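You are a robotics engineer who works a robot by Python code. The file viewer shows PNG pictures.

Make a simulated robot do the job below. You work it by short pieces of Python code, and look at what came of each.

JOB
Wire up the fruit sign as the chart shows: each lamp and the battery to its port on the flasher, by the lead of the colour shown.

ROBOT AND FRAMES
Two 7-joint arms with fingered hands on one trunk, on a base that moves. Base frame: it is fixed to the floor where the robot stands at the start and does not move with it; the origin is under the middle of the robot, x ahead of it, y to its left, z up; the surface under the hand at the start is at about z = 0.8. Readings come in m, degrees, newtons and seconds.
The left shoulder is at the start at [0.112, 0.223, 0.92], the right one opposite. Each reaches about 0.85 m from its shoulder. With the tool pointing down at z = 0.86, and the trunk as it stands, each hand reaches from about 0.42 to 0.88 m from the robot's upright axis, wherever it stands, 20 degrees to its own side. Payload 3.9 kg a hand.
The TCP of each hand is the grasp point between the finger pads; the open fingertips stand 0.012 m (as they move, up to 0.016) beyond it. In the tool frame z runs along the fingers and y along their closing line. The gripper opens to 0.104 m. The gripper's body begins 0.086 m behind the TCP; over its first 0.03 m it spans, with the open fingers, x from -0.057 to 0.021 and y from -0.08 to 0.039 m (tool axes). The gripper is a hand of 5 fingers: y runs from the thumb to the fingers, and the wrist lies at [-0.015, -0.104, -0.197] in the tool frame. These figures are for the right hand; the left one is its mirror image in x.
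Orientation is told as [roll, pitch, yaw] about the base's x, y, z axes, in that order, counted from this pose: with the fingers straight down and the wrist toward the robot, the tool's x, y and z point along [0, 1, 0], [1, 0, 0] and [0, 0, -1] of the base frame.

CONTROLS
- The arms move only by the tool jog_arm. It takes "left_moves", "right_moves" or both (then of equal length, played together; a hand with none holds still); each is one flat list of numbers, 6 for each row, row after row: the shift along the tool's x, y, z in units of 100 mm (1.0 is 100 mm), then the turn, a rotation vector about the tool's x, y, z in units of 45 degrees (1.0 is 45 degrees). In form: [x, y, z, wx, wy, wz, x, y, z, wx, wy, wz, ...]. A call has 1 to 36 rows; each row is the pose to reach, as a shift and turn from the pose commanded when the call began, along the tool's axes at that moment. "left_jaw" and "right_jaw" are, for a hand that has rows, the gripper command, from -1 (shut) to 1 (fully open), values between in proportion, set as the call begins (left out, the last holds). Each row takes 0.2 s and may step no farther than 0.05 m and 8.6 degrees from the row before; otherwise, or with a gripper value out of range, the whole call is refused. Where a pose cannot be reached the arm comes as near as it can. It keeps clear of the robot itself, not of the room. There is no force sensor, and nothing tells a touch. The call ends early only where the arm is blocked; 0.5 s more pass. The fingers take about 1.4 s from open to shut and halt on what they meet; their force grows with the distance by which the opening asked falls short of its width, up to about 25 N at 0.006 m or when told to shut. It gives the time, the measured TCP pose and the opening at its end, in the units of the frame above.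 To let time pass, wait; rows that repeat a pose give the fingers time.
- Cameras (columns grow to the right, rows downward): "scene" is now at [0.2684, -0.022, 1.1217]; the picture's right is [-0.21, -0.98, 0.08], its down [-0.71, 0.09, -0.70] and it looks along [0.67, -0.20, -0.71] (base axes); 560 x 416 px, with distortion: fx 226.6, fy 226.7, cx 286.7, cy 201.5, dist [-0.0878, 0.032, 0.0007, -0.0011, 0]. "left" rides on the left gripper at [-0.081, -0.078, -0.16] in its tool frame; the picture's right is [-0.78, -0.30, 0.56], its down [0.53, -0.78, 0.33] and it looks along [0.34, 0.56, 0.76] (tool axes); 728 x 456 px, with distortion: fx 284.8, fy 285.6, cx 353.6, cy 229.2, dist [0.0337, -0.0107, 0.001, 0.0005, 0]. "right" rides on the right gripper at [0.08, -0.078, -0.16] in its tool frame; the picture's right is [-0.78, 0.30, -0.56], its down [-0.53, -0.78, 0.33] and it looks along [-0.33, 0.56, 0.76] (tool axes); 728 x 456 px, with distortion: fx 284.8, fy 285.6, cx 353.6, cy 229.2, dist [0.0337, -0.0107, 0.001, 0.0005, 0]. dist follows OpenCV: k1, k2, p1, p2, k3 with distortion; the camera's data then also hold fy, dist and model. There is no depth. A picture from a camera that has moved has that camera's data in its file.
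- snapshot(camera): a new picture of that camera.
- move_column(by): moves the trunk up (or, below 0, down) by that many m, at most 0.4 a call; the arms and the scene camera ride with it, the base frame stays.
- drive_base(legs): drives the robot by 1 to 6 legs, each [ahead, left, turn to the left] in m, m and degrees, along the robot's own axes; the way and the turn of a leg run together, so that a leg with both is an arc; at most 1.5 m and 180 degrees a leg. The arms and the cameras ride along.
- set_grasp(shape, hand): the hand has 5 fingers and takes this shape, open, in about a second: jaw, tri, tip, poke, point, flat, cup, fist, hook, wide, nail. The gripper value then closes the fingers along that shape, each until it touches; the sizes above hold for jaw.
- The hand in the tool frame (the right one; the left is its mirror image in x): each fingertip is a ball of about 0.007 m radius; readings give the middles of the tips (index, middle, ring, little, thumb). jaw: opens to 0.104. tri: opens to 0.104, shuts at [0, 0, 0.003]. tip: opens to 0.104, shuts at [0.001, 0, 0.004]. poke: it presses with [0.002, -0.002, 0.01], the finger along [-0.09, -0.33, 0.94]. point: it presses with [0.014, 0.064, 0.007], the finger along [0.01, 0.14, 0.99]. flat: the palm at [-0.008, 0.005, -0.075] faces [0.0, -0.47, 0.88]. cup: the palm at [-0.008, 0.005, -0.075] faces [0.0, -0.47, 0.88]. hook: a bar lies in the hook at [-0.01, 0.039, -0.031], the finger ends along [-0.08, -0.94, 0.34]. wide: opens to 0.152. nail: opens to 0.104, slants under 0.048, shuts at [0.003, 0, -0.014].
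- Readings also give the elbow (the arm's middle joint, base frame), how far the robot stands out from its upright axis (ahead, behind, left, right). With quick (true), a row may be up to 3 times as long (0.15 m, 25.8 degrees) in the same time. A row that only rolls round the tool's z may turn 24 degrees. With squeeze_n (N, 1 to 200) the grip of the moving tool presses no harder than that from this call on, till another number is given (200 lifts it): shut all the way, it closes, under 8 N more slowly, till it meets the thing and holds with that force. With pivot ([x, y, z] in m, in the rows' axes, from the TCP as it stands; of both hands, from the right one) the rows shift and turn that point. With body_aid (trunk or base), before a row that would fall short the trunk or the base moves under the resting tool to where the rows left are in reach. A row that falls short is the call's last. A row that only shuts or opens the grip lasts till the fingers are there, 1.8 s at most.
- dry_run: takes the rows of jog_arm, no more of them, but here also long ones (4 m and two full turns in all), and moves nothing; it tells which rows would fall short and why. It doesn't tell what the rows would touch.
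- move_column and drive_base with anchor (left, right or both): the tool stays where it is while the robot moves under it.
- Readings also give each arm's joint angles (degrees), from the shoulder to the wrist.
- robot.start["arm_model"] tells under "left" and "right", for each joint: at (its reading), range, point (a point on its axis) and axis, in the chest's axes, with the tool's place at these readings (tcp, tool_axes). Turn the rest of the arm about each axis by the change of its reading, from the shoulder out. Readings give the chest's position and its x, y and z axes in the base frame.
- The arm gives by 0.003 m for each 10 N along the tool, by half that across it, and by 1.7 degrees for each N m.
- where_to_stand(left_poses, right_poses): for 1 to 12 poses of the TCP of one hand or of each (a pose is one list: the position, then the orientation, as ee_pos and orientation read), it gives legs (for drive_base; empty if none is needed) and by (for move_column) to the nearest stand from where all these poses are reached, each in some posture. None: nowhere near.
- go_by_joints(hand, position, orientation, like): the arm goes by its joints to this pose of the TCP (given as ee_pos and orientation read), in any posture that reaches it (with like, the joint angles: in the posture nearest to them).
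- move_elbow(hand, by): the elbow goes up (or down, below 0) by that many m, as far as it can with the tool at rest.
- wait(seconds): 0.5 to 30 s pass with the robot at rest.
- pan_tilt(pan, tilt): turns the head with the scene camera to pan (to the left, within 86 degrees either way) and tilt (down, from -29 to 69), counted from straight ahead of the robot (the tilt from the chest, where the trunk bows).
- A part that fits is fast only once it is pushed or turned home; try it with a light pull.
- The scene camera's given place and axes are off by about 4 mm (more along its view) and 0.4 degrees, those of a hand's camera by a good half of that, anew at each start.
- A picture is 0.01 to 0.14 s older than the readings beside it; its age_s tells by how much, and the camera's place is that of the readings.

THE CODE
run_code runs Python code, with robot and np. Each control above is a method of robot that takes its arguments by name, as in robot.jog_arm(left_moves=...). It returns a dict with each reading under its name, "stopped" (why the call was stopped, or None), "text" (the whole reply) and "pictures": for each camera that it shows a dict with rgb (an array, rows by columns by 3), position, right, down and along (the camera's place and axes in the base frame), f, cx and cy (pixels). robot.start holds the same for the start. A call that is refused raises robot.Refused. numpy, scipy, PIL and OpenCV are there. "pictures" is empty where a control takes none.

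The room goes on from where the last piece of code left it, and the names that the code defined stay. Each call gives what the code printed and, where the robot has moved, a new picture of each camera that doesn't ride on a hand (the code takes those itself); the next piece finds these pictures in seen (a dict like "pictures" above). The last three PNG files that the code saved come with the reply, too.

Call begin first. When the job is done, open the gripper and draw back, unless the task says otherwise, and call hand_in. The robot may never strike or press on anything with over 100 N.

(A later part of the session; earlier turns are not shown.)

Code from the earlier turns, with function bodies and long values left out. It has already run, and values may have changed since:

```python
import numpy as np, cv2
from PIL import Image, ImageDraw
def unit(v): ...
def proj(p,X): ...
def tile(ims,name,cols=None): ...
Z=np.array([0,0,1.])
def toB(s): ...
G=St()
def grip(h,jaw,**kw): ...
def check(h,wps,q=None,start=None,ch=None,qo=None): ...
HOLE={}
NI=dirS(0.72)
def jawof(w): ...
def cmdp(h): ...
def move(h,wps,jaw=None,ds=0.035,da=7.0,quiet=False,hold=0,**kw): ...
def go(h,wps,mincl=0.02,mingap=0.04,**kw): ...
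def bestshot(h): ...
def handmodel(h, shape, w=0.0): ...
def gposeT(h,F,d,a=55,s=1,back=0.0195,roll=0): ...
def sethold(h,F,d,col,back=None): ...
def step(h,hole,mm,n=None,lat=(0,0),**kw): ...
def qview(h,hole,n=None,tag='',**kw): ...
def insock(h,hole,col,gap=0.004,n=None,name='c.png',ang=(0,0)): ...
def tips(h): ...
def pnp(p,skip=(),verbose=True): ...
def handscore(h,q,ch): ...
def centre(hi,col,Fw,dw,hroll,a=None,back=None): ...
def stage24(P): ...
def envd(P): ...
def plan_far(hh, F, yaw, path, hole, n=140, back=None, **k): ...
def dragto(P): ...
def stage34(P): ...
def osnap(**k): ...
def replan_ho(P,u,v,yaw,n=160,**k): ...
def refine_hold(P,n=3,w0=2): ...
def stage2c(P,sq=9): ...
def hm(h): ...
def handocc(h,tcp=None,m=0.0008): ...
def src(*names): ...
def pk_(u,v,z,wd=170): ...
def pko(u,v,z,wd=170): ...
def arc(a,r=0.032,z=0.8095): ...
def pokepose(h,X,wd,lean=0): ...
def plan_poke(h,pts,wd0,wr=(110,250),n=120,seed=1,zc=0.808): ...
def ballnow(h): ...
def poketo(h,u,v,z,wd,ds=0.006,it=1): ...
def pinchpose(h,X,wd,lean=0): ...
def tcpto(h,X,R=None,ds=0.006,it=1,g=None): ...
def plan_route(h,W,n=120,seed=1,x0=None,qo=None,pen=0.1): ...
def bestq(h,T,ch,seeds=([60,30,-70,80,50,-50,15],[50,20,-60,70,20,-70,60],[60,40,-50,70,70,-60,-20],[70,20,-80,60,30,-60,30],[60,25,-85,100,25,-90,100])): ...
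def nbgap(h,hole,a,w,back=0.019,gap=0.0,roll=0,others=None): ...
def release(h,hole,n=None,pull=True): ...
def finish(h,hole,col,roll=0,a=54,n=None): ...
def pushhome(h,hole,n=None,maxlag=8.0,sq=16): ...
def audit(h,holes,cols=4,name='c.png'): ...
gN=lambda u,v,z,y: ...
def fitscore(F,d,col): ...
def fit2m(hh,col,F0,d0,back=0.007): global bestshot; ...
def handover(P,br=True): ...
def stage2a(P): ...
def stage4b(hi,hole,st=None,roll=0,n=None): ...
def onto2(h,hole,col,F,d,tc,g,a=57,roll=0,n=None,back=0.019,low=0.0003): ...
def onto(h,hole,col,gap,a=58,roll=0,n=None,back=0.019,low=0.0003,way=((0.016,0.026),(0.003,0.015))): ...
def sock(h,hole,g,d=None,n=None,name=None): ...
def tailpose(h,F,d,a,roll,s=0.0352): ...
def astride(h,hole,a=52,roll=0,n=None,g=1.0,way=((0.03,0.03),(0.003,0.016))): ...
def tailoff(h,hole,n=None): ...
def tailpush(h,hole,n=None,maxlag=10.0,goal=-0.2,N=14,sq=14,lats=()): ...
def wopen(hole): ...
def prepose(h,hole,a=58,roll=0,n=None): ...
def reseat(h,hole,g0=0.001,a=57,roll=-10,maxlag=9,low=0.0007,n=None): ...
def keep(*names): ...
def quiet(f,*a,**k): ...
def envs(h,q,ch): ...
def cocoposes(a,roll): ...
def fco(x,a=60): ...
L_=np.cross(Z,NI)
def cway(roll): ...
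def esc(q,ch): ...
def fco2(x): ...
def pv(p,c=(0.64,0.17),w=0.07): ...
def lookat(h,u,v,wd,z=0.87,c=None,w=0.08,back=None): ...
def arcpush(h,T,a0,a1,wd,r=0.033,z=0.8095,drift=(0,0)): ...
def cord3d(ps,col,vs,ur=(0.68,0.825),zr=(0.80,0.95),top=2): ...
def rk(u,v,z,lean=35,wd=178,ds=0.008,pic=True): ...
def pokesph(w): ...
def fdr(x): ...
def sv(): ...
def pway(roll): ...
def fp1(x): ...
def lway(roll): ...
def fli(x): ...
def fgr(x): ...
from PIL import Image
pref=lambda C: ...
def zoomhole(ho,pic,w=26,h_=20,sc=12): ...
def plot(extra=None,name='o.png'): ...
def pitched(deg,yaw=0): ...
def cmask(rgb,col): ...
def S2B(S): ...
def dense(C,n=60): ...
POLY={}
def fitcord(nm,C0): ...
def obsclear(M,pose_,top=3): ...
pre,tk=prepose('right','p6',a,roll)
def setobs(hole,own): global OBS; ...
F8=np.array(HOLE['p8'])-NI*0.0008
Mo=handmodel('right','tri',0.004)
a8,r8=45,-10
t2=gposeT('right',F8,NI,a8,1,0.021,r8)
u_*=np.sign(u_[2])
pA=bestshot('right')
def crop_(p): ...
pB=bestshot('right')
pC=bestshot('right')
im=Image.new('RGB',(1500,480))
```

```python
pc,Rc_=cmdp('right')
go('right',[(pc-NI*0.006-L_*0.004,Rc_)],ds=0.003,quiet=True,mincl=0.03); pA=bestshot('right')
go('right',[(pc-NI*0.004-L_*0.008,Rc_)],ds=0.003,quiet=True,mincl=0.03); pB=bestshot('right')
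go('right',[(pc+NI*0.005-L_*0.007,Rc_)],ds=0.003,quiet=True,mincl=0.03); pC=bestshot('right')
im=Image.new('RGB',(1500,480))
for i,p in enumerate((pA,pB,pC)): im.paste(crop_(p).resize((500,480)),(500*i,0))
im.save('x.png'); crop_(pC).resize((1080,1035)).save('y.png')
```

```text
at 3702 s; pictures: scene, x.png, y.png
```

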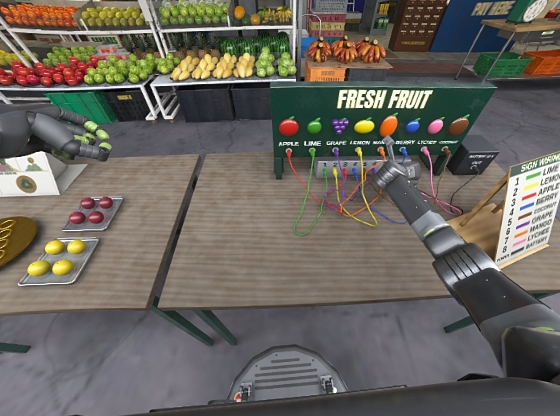

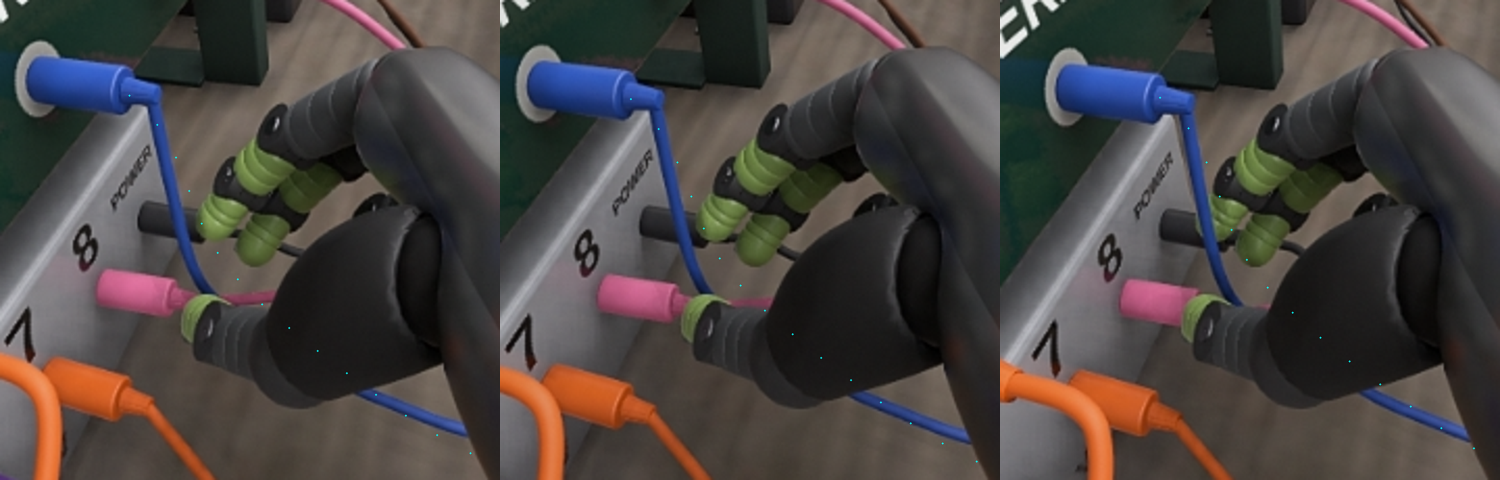

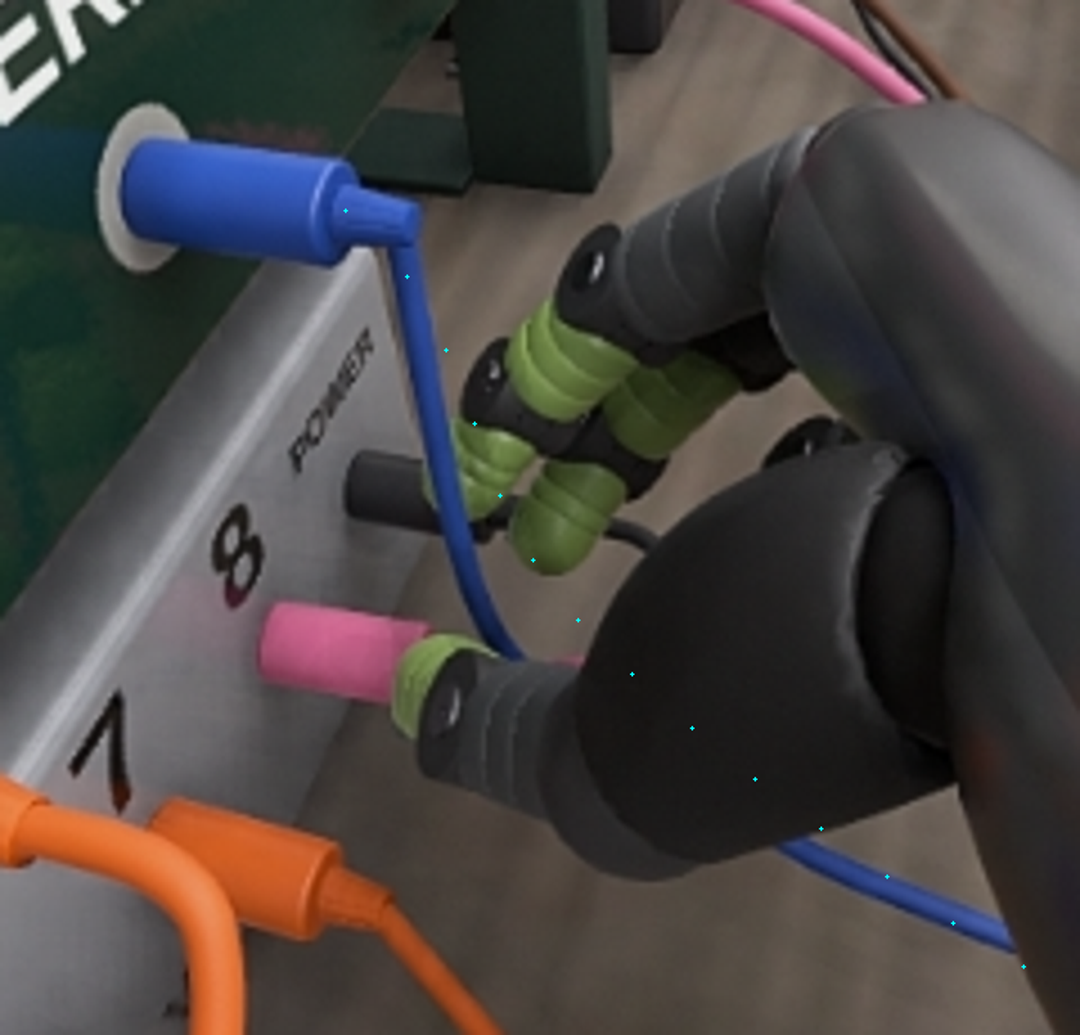

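```python
go('right',[(t2[0]-NI*0.010+u_*0.022-L_*0.006,t2[1])],ds=0.003,quiet=True,mincl=0.03); pA=bestshot('right')
go('right',[(t2[0]-NI*0.003+u_*0.016-L_*0.002,t2[1])],ds=0.003,quiet=True,mincl=0.03); pB=bestshot('right')
im=Image.new('RGB',(1440,690))
for i,p in enumerate((pA,pB)): im.paste(crop_(p),(720*i,0))
im.save('x.png')
```

```text
at 3705 s; pictures: scene, x.png
```

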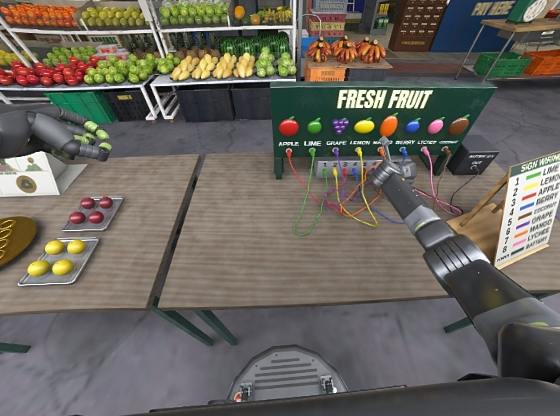

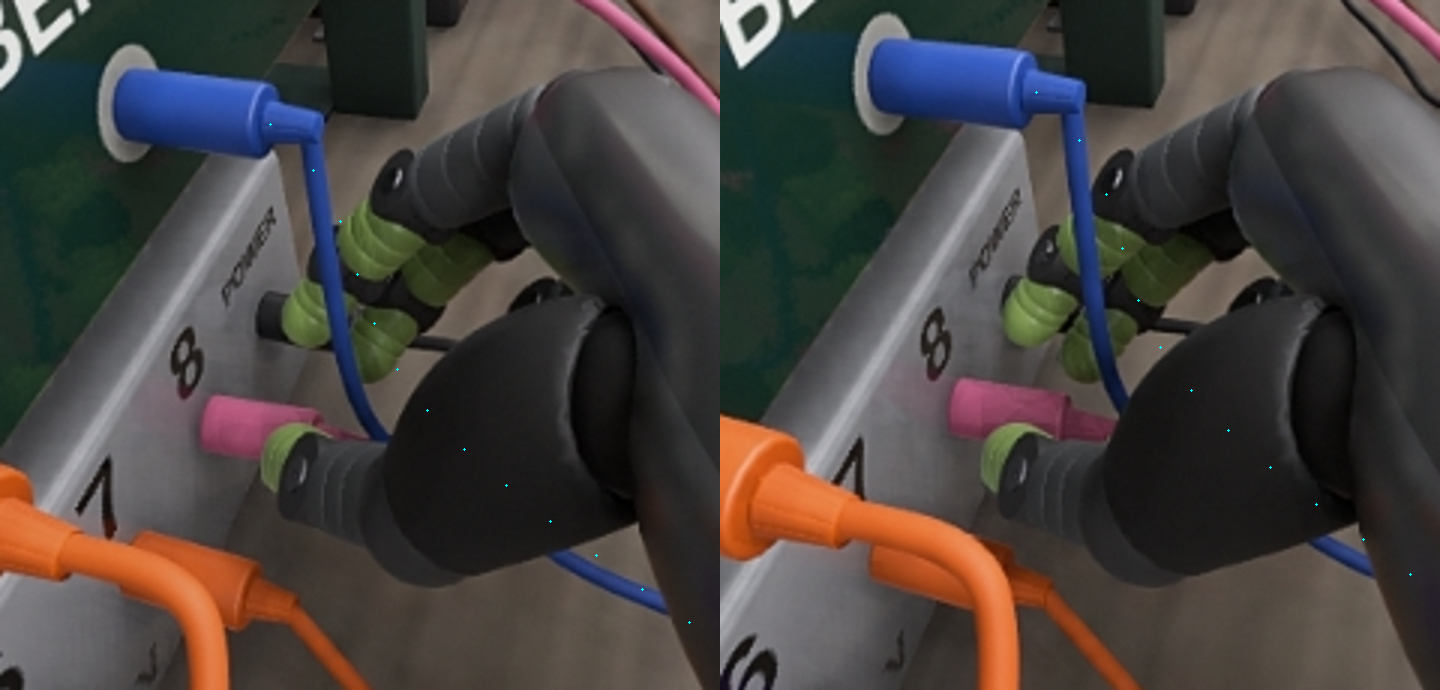

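```python
quiet(onto,'right','p8','pink',0.0009,a=a8,roll=r8,back=0.021,low=0.0012,way=((0.003,0.014),(0.001,0.007)))
print(tips('right'), G.r['right_opening'])
crop_(bestshot('right')).resize((1080,1035)).save('y.png'); keep('y.png'); print(G.last['gap'],G.last['lag'],np.degrees(G.last['dw']@np.c_[L_,Z]))
```

```text
in socket p8 gap 0.6 tilt(left,up) [ 4.4 -1. ] off [-0.2  0.1] n 41 res 0.13 holes 2
  closed idx [ 8.6 11.8  4.9] mid [-8.8 12.4  3. ] th [  0.  -11.9   2.6] t 3709.9
  in socket p8 gap 0.6 tilt(left,up) [ 2.6 -2. ] off [-0.1  0.1] n 41 res 0.1 holes 2
idx [ 8.6 11.8  4.9] mid [-8.8 12.4  3. ] th [  0.  -11.9   2.6] t 3709.9 0.0111
0.6822280314353657 [ 0.023   0.5763 -1.0912] [ 3.6332 -0.387 ]
at 3710 s; pictures: scene, y.png
```

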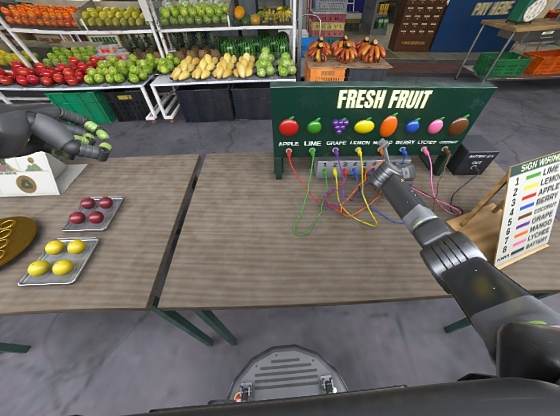

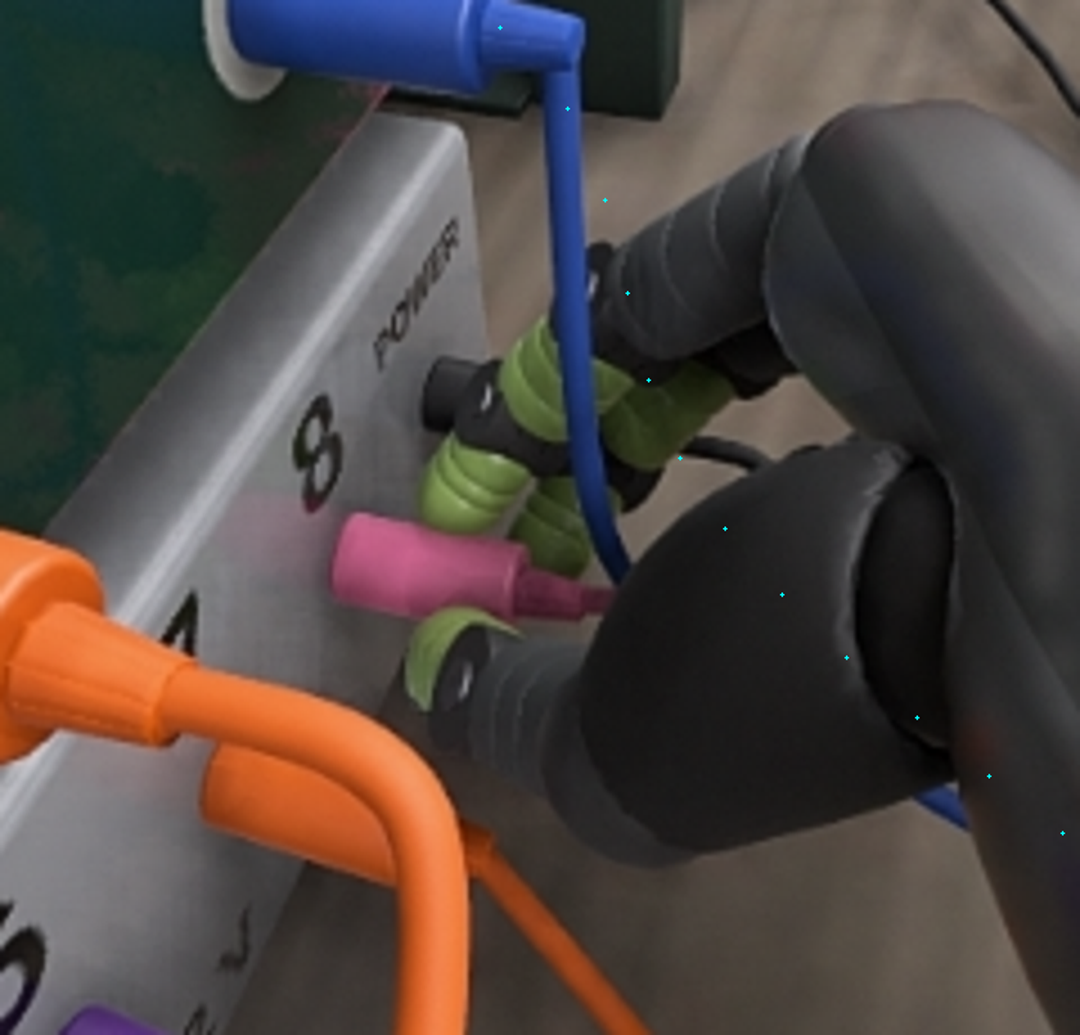

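```python
grip('right',-1,squeeze_n=14)
L=qview('right','p8',NI,tag='sq')
for k in range(7):
    tl=np.degrees(L['dw']@np.c_[L_,Z]); lat=np.clip(0.28*tl,-0.9,0.9)
    dx=1.5 if L['lag'][0]>-5.0 else 0.0
    L=step('right','p8',dx,NI,lat=tuple(lat))
    if L['x'][0]<-0.0035 or L['lag'][0]<-7.5 or (dx==0 and np.abs(np.degrees(L['dw']@np.c_[L_,Z])).max()<1.5): break
print(tips('right'))
tile(G.sims[-8:],'c.png',cols=4); keep('c.png')
```

```text
sq gap 0.6 tip [0.7 0.3] dir [ 4.  -1.3] lag [-0.1  0.4 -1.1] slip [ 0.1  0.2 -0.1] [ 0.9 -1.3] holes 2 n 38 open 0.0095
   +1.5 gap 0.7 tip [0.7 0.2] dir [ 4.4 -1.6] lag [-1.2 -0.7 -0.5] slip [-0.3  0.2  0.1] [ 0.8 -1.9] holes 2 n 38 open 0.0091
   +1.5 gap 0.8 tip [0.9 0.4] dir [ 4.5 -1.6] lag [-2.6 -1.4  0.1] slip [-0.5  0.2  0. ] [ 0.8 -2. ] holes 2 n 38 open 0.0087
   +1.5 gap 0.5 tip [0.7 0.1] dir [ 4.3 -1.3] lag [-3.7 -2.3  0.1] slip [-0.7  0.3 -0. ] [ 1.  -1.8] holes 2 n 38 open 0.0087
   +1.5 gap 0.5 tip [ 0.3 -0.2] dir [ 3.6 -1.6] lag [-5.  -3.1  0.2] slip [-0.9  0.4  0. ] [ 0.7 -1.3] holes 2 n 37 open 0.0088
   +1.5 gap 0.5 tip [0.9 0.4] dir [ 2.6 -0.8] lag [-5.1 -2.7  0.6] slip [-2.3  0.5 -0.3] [ 1.3 -0.3] holes 2 n 39 open 0.009
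   +0.0 gap 0.1 tip [0.7 0.5] dir [0.9 0.3] lag [-4.8 -2.8  0.3] slip [-2.3  0.5 -0.3] [2.1 1.6] holes 2 n 38 open 0.0099
idx [ 9.2 11.2  2. ] mid [-7.  11.3  2.9] th [ -1.6 -11.1   2.2] t 3714.1
at 3714 s; pictures: scene, c.png
```

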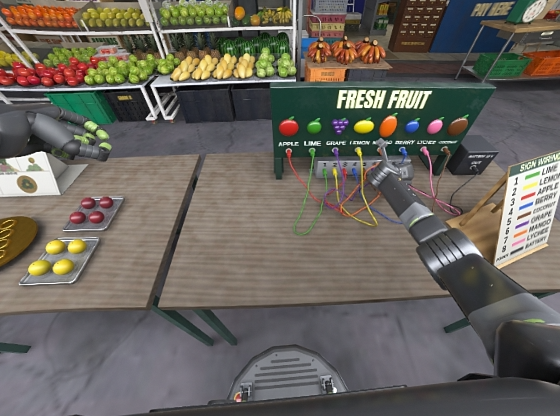

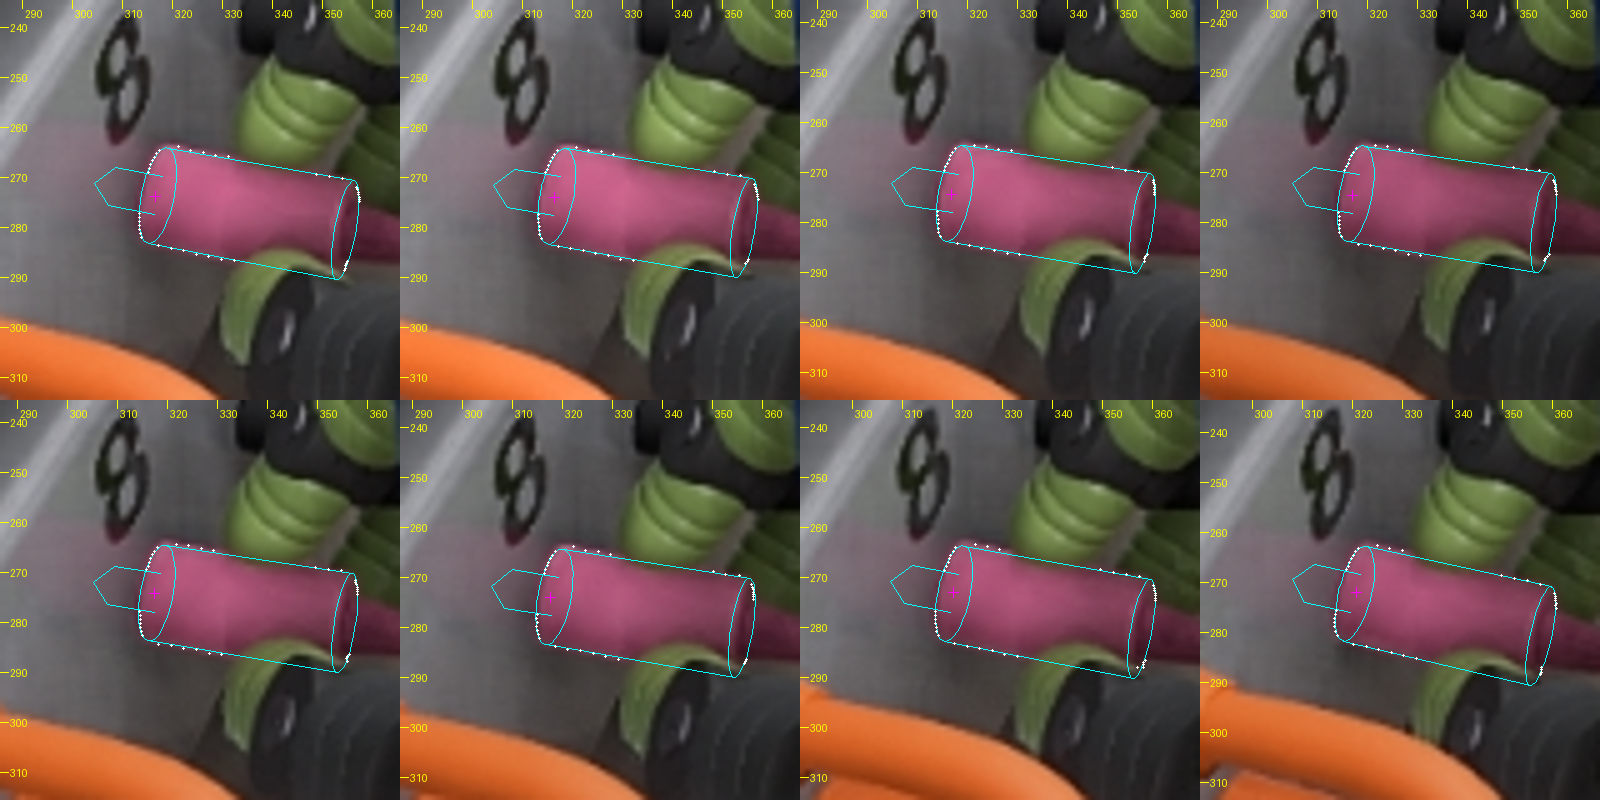

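```python
for k in range(2):
    L=G.last; pc,Rc_=cmdp('right'); lag=np.array(L['lag'])
    d=NI*(lag[0]+0.8)*(0.5 if k==0 else 0.9)+(L_*(lag[1]-0.2)+Z*(lag[2]+0.8))*(0.35 if k==0 else 0.6)
    move('right',(pc+d/1000,Rc_),quiet=True)
    L=qview('right','p8',NI,tag='un%d'%k)
grip('right',jawof(0.0155)); G.filled.add('p8'); G.held.pop('right')
print(tips('right'))
pc,Rc_=cmdp('right'); u_=unit(np.cross(NI,Rc_[:,1])); u_*=np.sign(u_[2])
move('right',[(pc-NI*0.001+u_*0.008,Rc_),(pc-NI*0.004+u_*0.017-L_*0.001,Rc_),(pc-NI*0.012+u_*0.024-L_*0.007,Rc_)],ds=0.004,quiet=True); pA=bestshot('right')
move('right',[(pc-NI*0.022+u_*0.029-L_*0.008,Rc_)],ds=0.004,quiet=True); pB=bestshot('right')
im=Image.new('RGB',(1440,690))
for i,p in enumerate((pA,pB)): im.paste(crop_(p),(720*i,0))
im.save('x.png')
```

```text
un0 gap 0.1 tip [0.7 0.6] dir [0.9 0.3] lag [-3.2 -1.8  0.1] slip [-2.   0.5 -0.3] [2.1 1.8] holes 2 n 38 open 0.0098
   un1 gap 0.1 tip [0.4 0.3] dir [0.7 0. ] lag [-1.7 -0.7 -0.6] slip [-1.3  0.6 -0.3] [1.8 1.9] holes 2 n 38 open 0.0091
idx [10.1 14.6  3.7] mid [-8.5 13.8  1.9] th [ -1.  -14.8   2. ] t 3716.1
at 3721 s; pictures: scene, x.png
```

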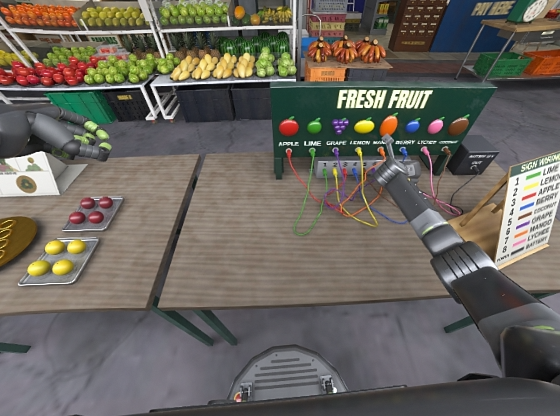

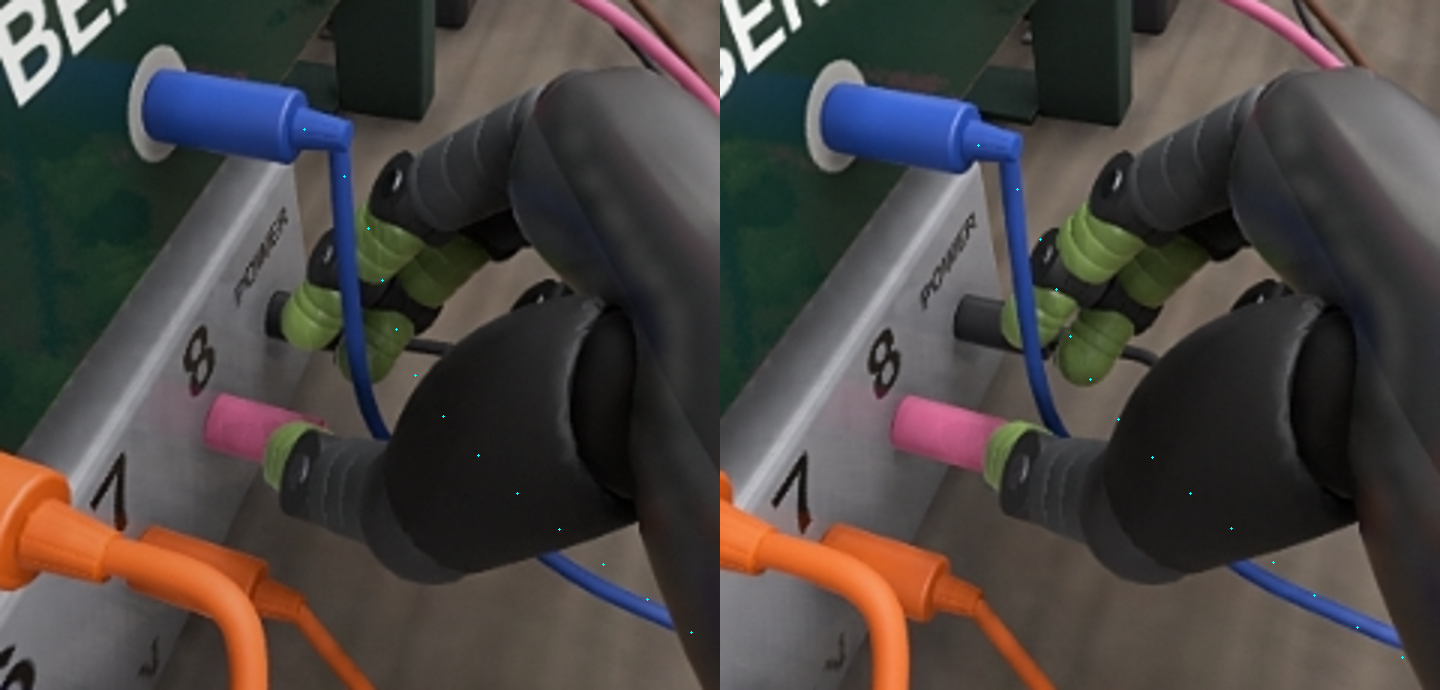

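```python
move('right',[(pc-NI*0.036+u_*0.034-L_*0.008,Rc_),(pc-NI*0.056+u_*0.04-L_*0.003,Rc_)],ds=0.005,quiet=True)
quiet(audit,'right',['p7','p8','p9','berry'],name='a.png')
go('right',[(pc-NI*0.07+u_*0.055,Rc_),(toB([0.7403,-0.1328,0.9126]),tk[1])],ds=0.01,quiet=True)
quiet(audit,'right',['p4','p5','p6','p7','p8','p9','mango','berry','lychee','coconut','batt'],name='o.png')
im=robot.snapshot(camera='right')['pictures']['right']['rgb']
Image.fromarray(im).resize((1456,912)).save('r.png'); keep('a.png','o.png','r.png')
```

```text
in socket p7 gap 0.5 tilt(left,up) [-1.3 -2.2] off [-0.   0.2] n 56 res 0.16 holes 4
  in socket p8 gap 0.1 tilt(left,up) [-0.2 -0.6] off [0.1 0.1] n 56 res 0.12 holes 4
  in socket p9 gap 0.2 tilt(left,up) [ 0.3 -0.5] off [-0.   0.1] n 56 res 0.11 holes 4
  in socket berry gap 0.0 tilt(left,up) [1.2 1.4] off [0.2 0.1] n 56 res 0.13 holes 4
  in socket p4 gap 0.0 tilt(left,up) [-0.5  1.3] off [-0.   0.2] n 56 res 0.13 holes 5
  in socket p5 gap 0.3 tilt(left,up) [-3.8 -4.4] off [ 0.1 -0. ] n 56 res 0.1 holes 5
  in socket p6 gap -0.1 tilt(left,up) [-2.  2.] off [0.1 0.1] n 52 res 0.11 holes 5
  in socket p7 gap 0.5 tilt(left,up) [-1.2 -3.2] off [-0.1  0.1] n 56 res 0.08 holes 5
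  in socket p8 gap 0.0 tilt(left,up) [-0.4 -1.2] off [-0.1  0.1] n 56 res 0.08 holes 5
  in socket p9 gap 0.1 tilt(left,up) [ 0.7 -0.4] off [-0.   0.1] n 54 res 0.13 holes 5
  in socket mango gap 0.2 tilt(left,up) [-1.3  0.4] off [0.2 0.1] n 56 res 0.1 holes 5
  in socket berry gap 0.0 tilt(left,up) [0.4 0.9] off [0.1 0. ] n 56 res 0.08 holes 5
  in socket lychee gap 0.5 tilt(left,up) [0.8 0.2] off [ 0.2 -0.1] n 56 res 0.19 holes 5
  in socket coconut gap 0.1 tilt(left,up) [ 0.6 -1.4] off [0.  0.1] n 55 res 0.12 holes 5
  in socket batt gap 0.2 tilt(left,up) [0.6 1.7] off [ 0. -0.] n 56 res 0.11 holes 5
at 3727 s; pictures: scene, a.png, o.png, r.png
```

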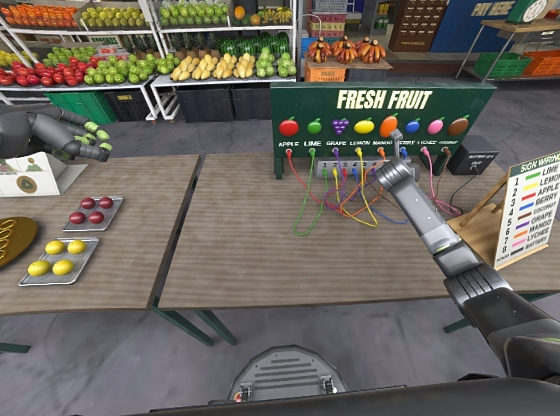

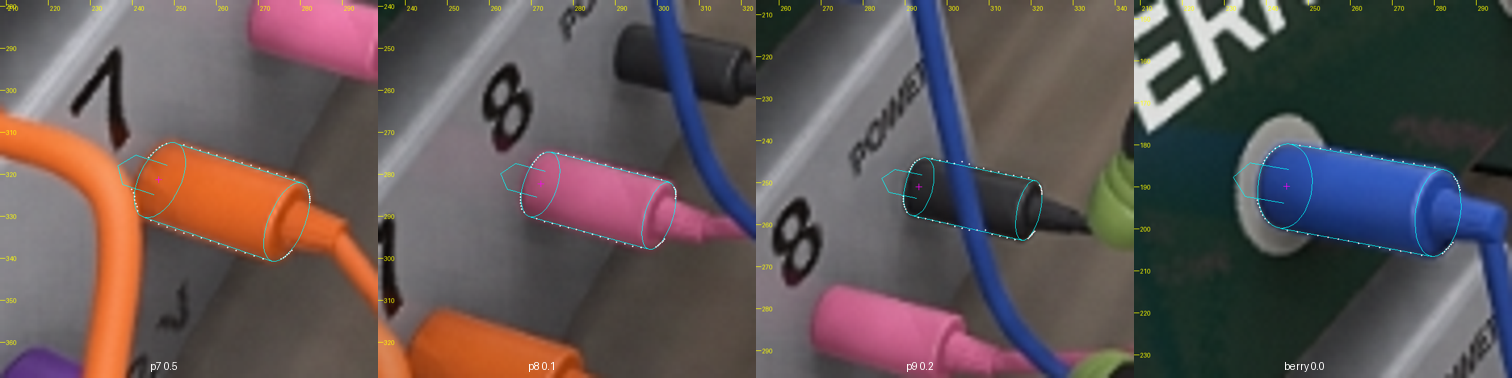

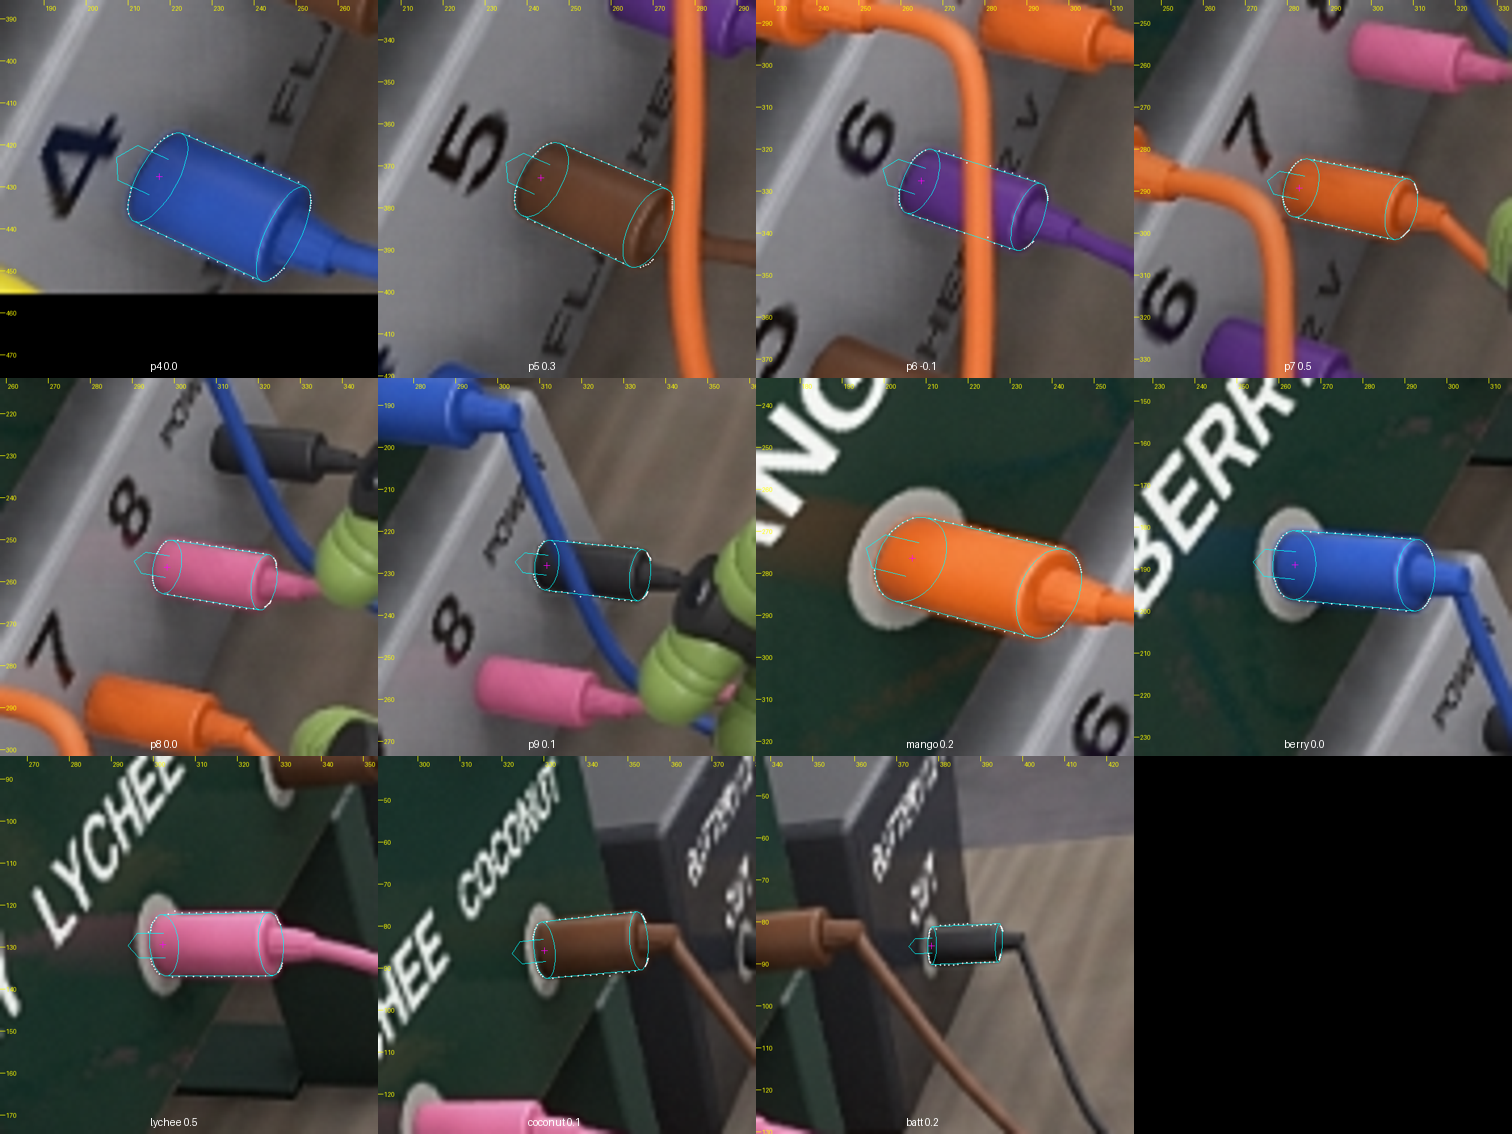

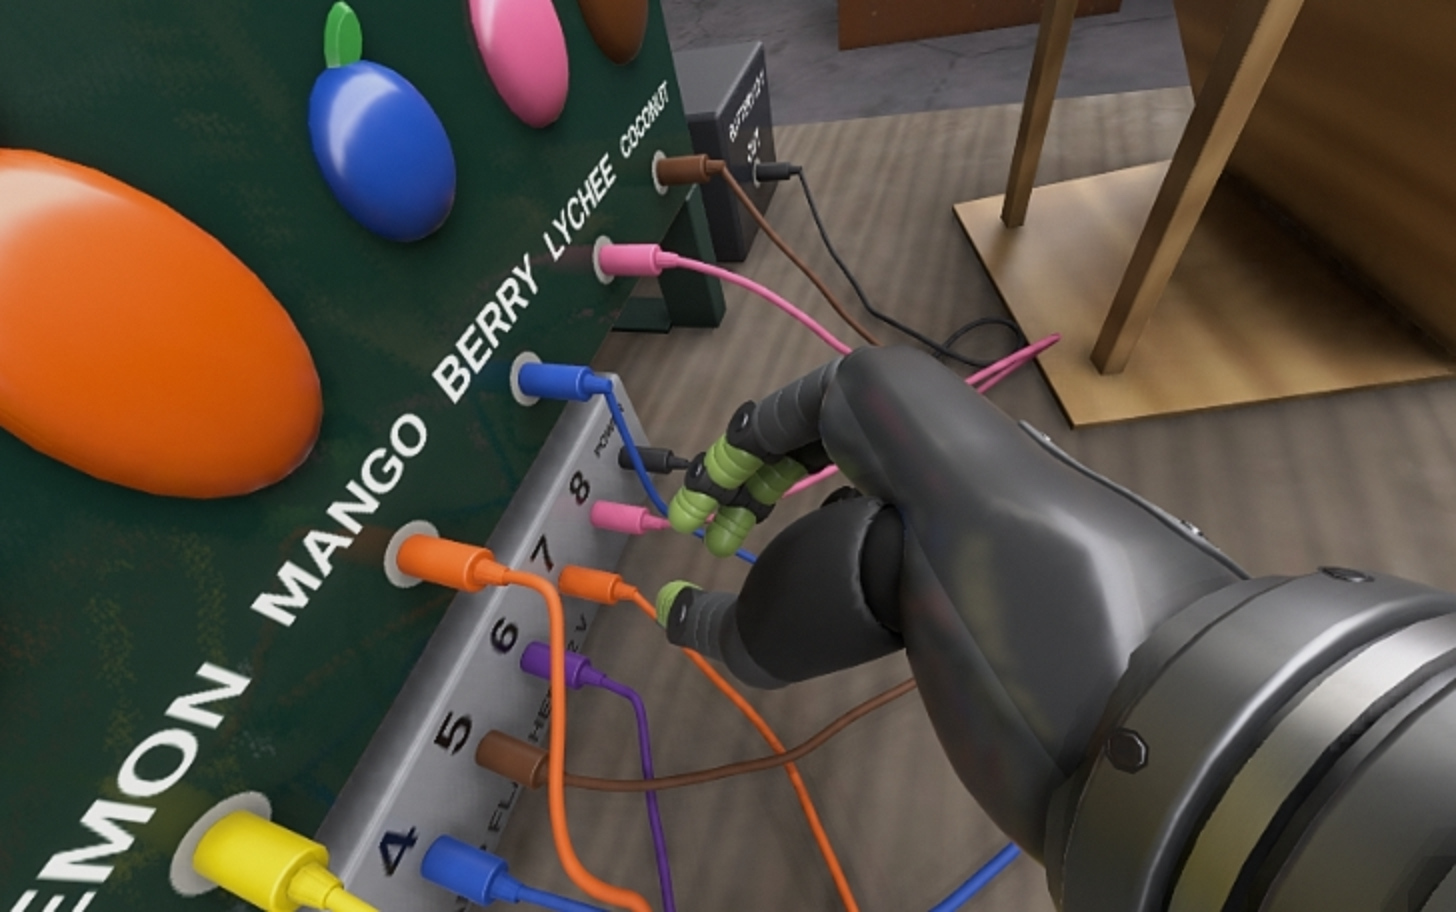

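```python
pc,Rc_=cmdp('right')
pre,tkl=prepose('right','lychee',59,-4)
W=[(toB([0.73,-0.135,0.95]),Rc_),(toB([0.735,-0.15,0.99]),tkl[1]),(pre[0]+Z*0.012,pre[1]),pre]
c=check('right',W+[tkl]); print({k:c[k] for k in c if k!='q'})
go('right',W,ds=0.015,da=4,quiet=True,mincl=0.04)
quiet(audit,'right',['lychee','berry','coconut'],name='a.png')
quiet(onto,'right','lychee','pink',0.0005,a=59,roll=-4,low=0.0011)
print(tips('right'), G.r['right_opening'])
Image.fromarray(bestshot('right')['rgb']).crop((240,150,480,380)).resize((1080,1035),Image.BICUBIC).save('y.png'); keep('a.png','y.png'); print(G.last['gap'],G.last['lag'],np.degrees(G.last['dw']@np.c_[L_,Z]))
```

```text
{'err': np.float64(0.0001), 'mar': 32, 'cl': (0.069, 'palm-sign'), 'gap': 0.469}
  in socket lychee gap 0.4 tilt(left,up) [1.1 0.8] off [0.2 0.1] n 56 res 0.19 holes 3
  in socket berry gap 0.0 tilt(left,up) [-0.2  1.2] off [0.1 0.2] n 56 res 0.13 holes 3
  in socket coconut gap -3.5 tilt(left,up) [ 2.1 -1.2] off [-0.   0.1] n 39 res 0.12 holes 3
  in socket lychee gap 0.2 tilt(left,up) [1.4 1.4] off [0.1 0.1] n 54 res 0.19 holes 3
  closed idx [ 9.  10.9  4.2] mid [-8.   9.4  4.7] th [ -0.3 -11.    3.1] t 3740.9
  in socket lychee gap -3.6 tilt(left,up) [3.3 0.4] off [-0.1  0.1] n 31 res 0.27 holes 3
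idx [ 9.  10.9  4.2] mid [-8.   9.4  4.7] th [ -0.3 -11.    3.1] t 3740.9 0.0067
-3.2031637982480365 [ 0.8427  1.0319 -1.7872] [5.4541 2.6027]
at 3741 s; pictures: scene, a.png, y.png
```

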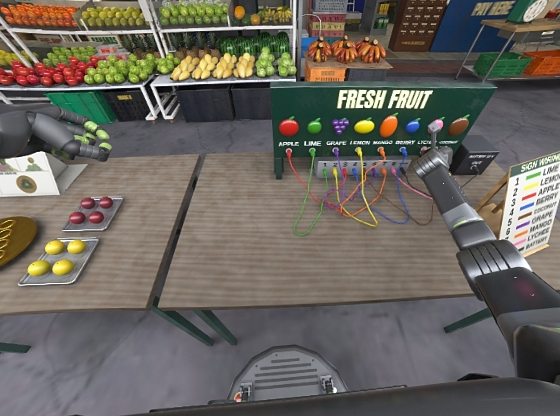

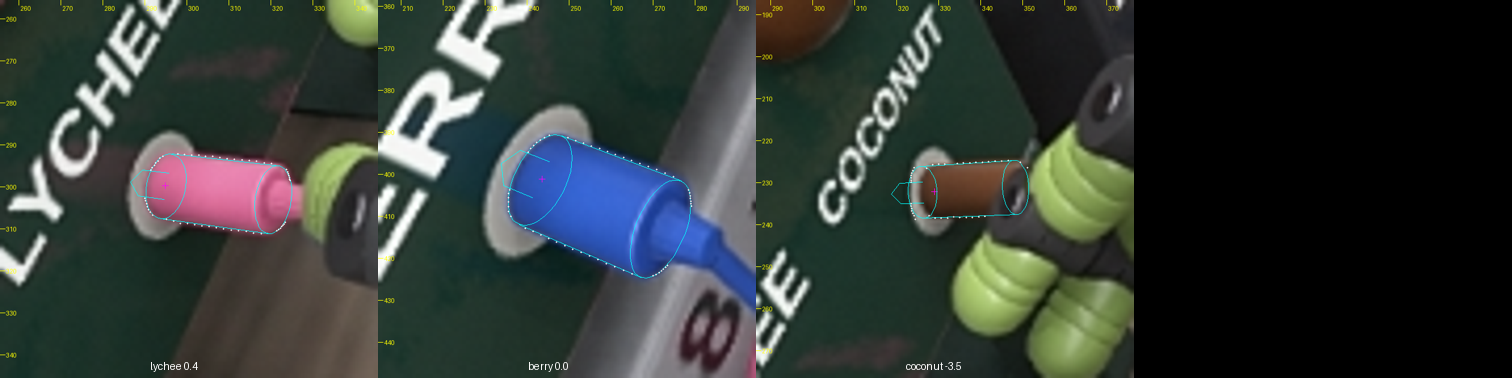

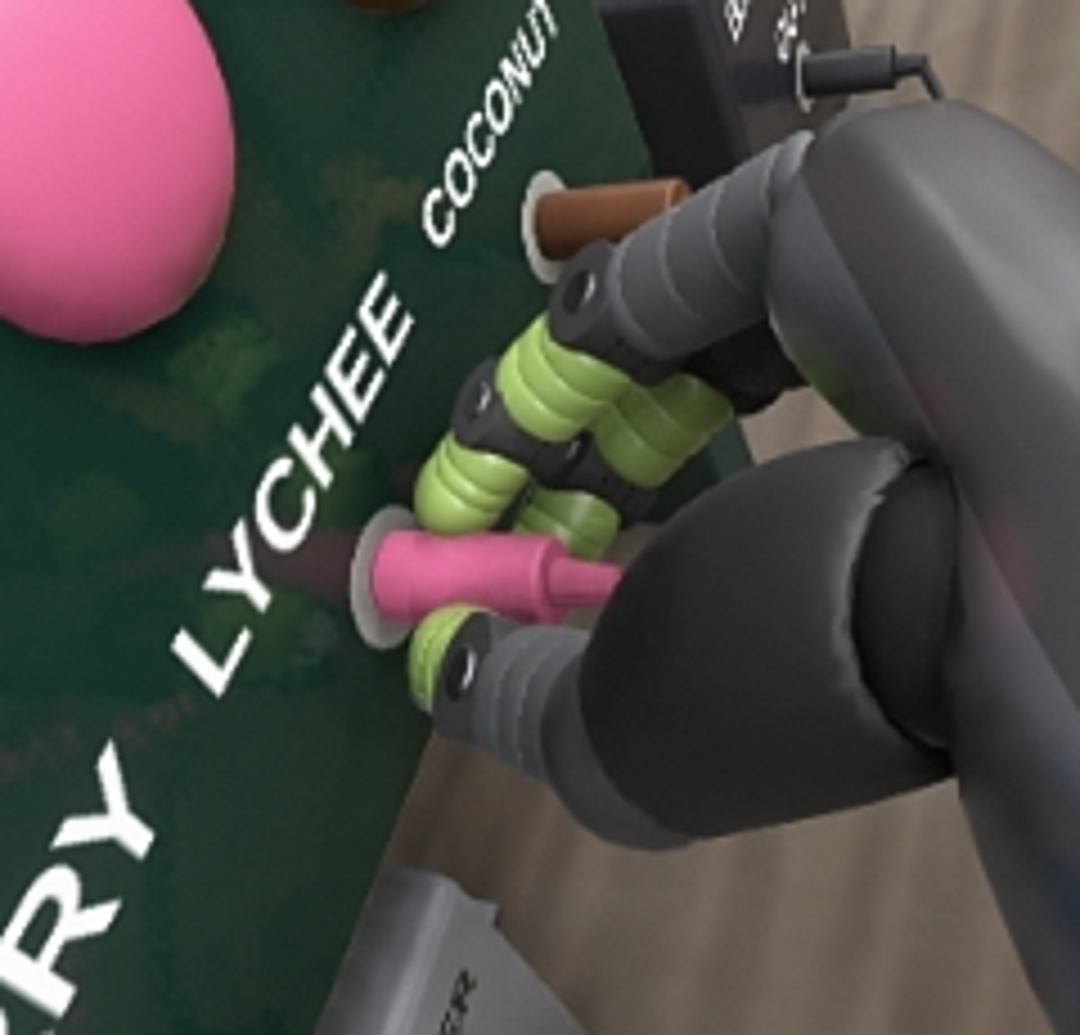

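```python
for g0 in (0.0012,0.0006,0.002):
    F,d,tc,g=insock('right','lychee','pink',g0,None,name='c.png',ang=(np.radians(2),0))
    if g>-1: break
keep('c.png'); print(g)
```

```text
in socket lychee gap 0.9 tilt(left,up) [ 2.2 -1.8] off [-0.   0.1] n 38 res 0.12 holes 3
0.8503339487716048
at 3741 s; pictures: c.png
```

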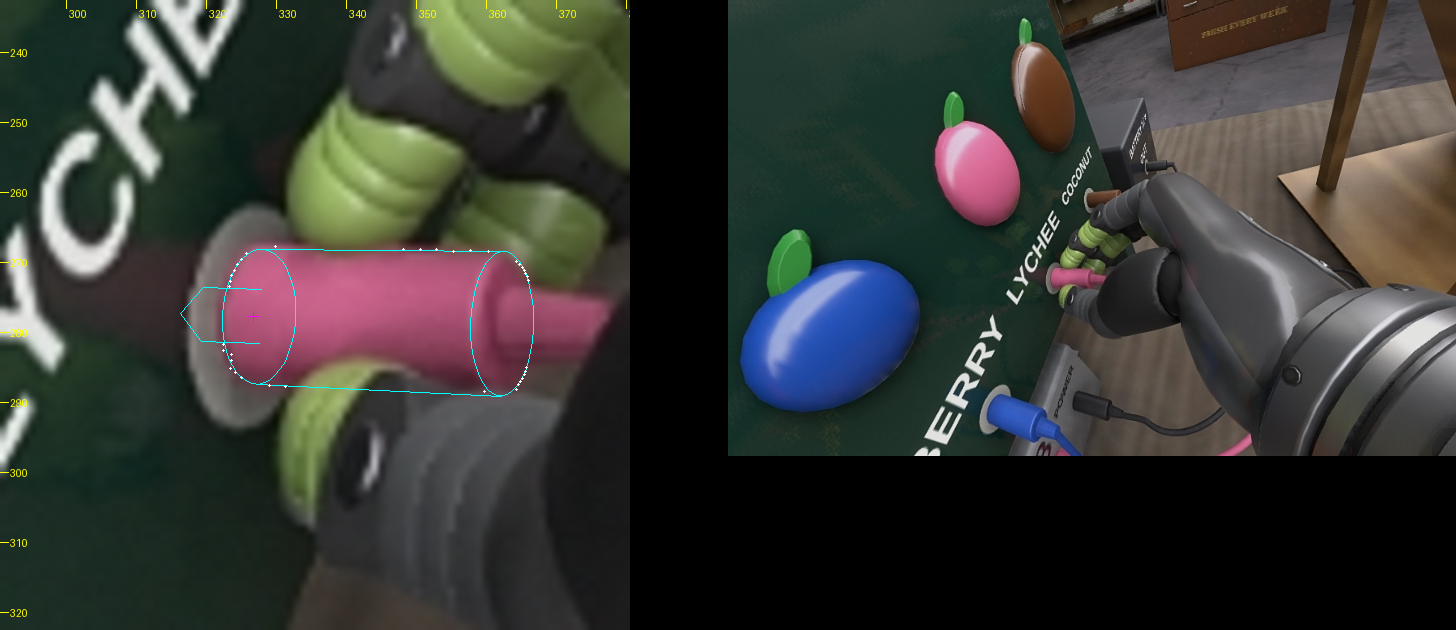

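```python
sethold('right',tc[1].T@(F-tc[0]),tc[1].T@d,'pink',0.0155)
G.sims=[]; L=qview('right','lychee',NI,tag='start'); G.l0=L['lag'][0]; lag0=np.array(L['lag'])
grip('right',-1,squeeze_n=14)
L=qview('right','lychee',NI,tag='sq')
for k in range(7):
    tl=np.degrees(L['dw']@np.c_[L_,Z]); lat=np.clip(0.28*tl,-0.9,0.9)
    dx=1.5 if L['lag'][0]-lag0[0]>-5.0 else 0.0
    L=step('right','lychee',dx,NI,lat=tuple(lat))
    if L['x'][0]<-0.003 or L['lag'][0]-lag0[0]<-7.5 or (dx==0 and np.abs(np.degrees(L['dw']@np.c_[L_,Z])).max()<1.5): break
print(tips('right'))
tile(G.sims[-8:],'c.png',cols=4); keep('c.png')
```

```text
start gap 0.8 tip [ 0.6 -0.2] dir [ 2.6 -1.7] lag [ 0.8  1.  -1.8] slip [ 0. -0. -0.] [ 0.1 -0.4] holes 3 n 38 open 0.0067
   sq gap 0.7 tip [ 0.7 -0.1] dir [ 3.4 -1.8] lag [ 0.9  1.  -1.9] slip [ 0.   0.2 -0.2] [ 0.  -1.2] holes 3 n 39 open 0.0066
   +1.5 gap 0.6 tip [ 0.7 -0.3] dir [ 3.5 -2.1] lag [-0.5  0.1 -1.4] slip [ 0.1  0.2 -0.2] [-0.2 -1.4] holes 3 n 39 open 0.0057
   +1.5 gap 0.8 tip [ 0.4 -0.4] dir [ 2.9 -2.7] lag [-2.  -0.7 -0.6] slip [-0.1  0.3 -0.1] [-0.9 -0.9] holes 2 n 37 open 0.0057
   +1.5 gap 0.8 tip [0.7 0.2] dir [ 3.2 -1.8] lag [-3.1 -1.3  0.2] slip [-0.6  0.3 -0.2] [-0.  -1.2] holes 2 n 38 open 0.0057
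   +1.5 gap 0.9 tip [0.7 0.2] dir [ 2.9 -1.7] lag [-4.3 -2.1  0.6] slip [-0.9  0.3 -0.2] [ 0. -1.] holes 3 n 39 open 0.0057
   +0.0 gap 0.7 tip [ 0.5 -0.1] dir [ 2.5 -1.9] lag [-4.  -2.9  0.9] slip [-1.   0.4 -0.2] [-0.2 -0.7] holes 2 n 39 open 0.0057
   +1.5 gap 0.6 tip [ 0.7 -0.1] dir [ 2.8 -1. ] lag [-5.2 -3.4  1. ] slip [-1.3  0.4 -0.3] [ 0.7 -1. ] holes 2 n 39 open 0.0058
   +0.0 gap 0.6 tip [0.9 0.1] dir [ 2.5 -1.2] lag [-5.4 -3.6  1.4] slip [-1.1  0.7 -0.4] [ 0.6 -0.7] holes 2 n 39 open 0.0058
idx [ 9.2 10.9  4.1] mid [-8.   8.7  3.9] th [ -0.7 -10.4   3.1] t 3745.4
at 3745 s; pictures: scene, c.png
```

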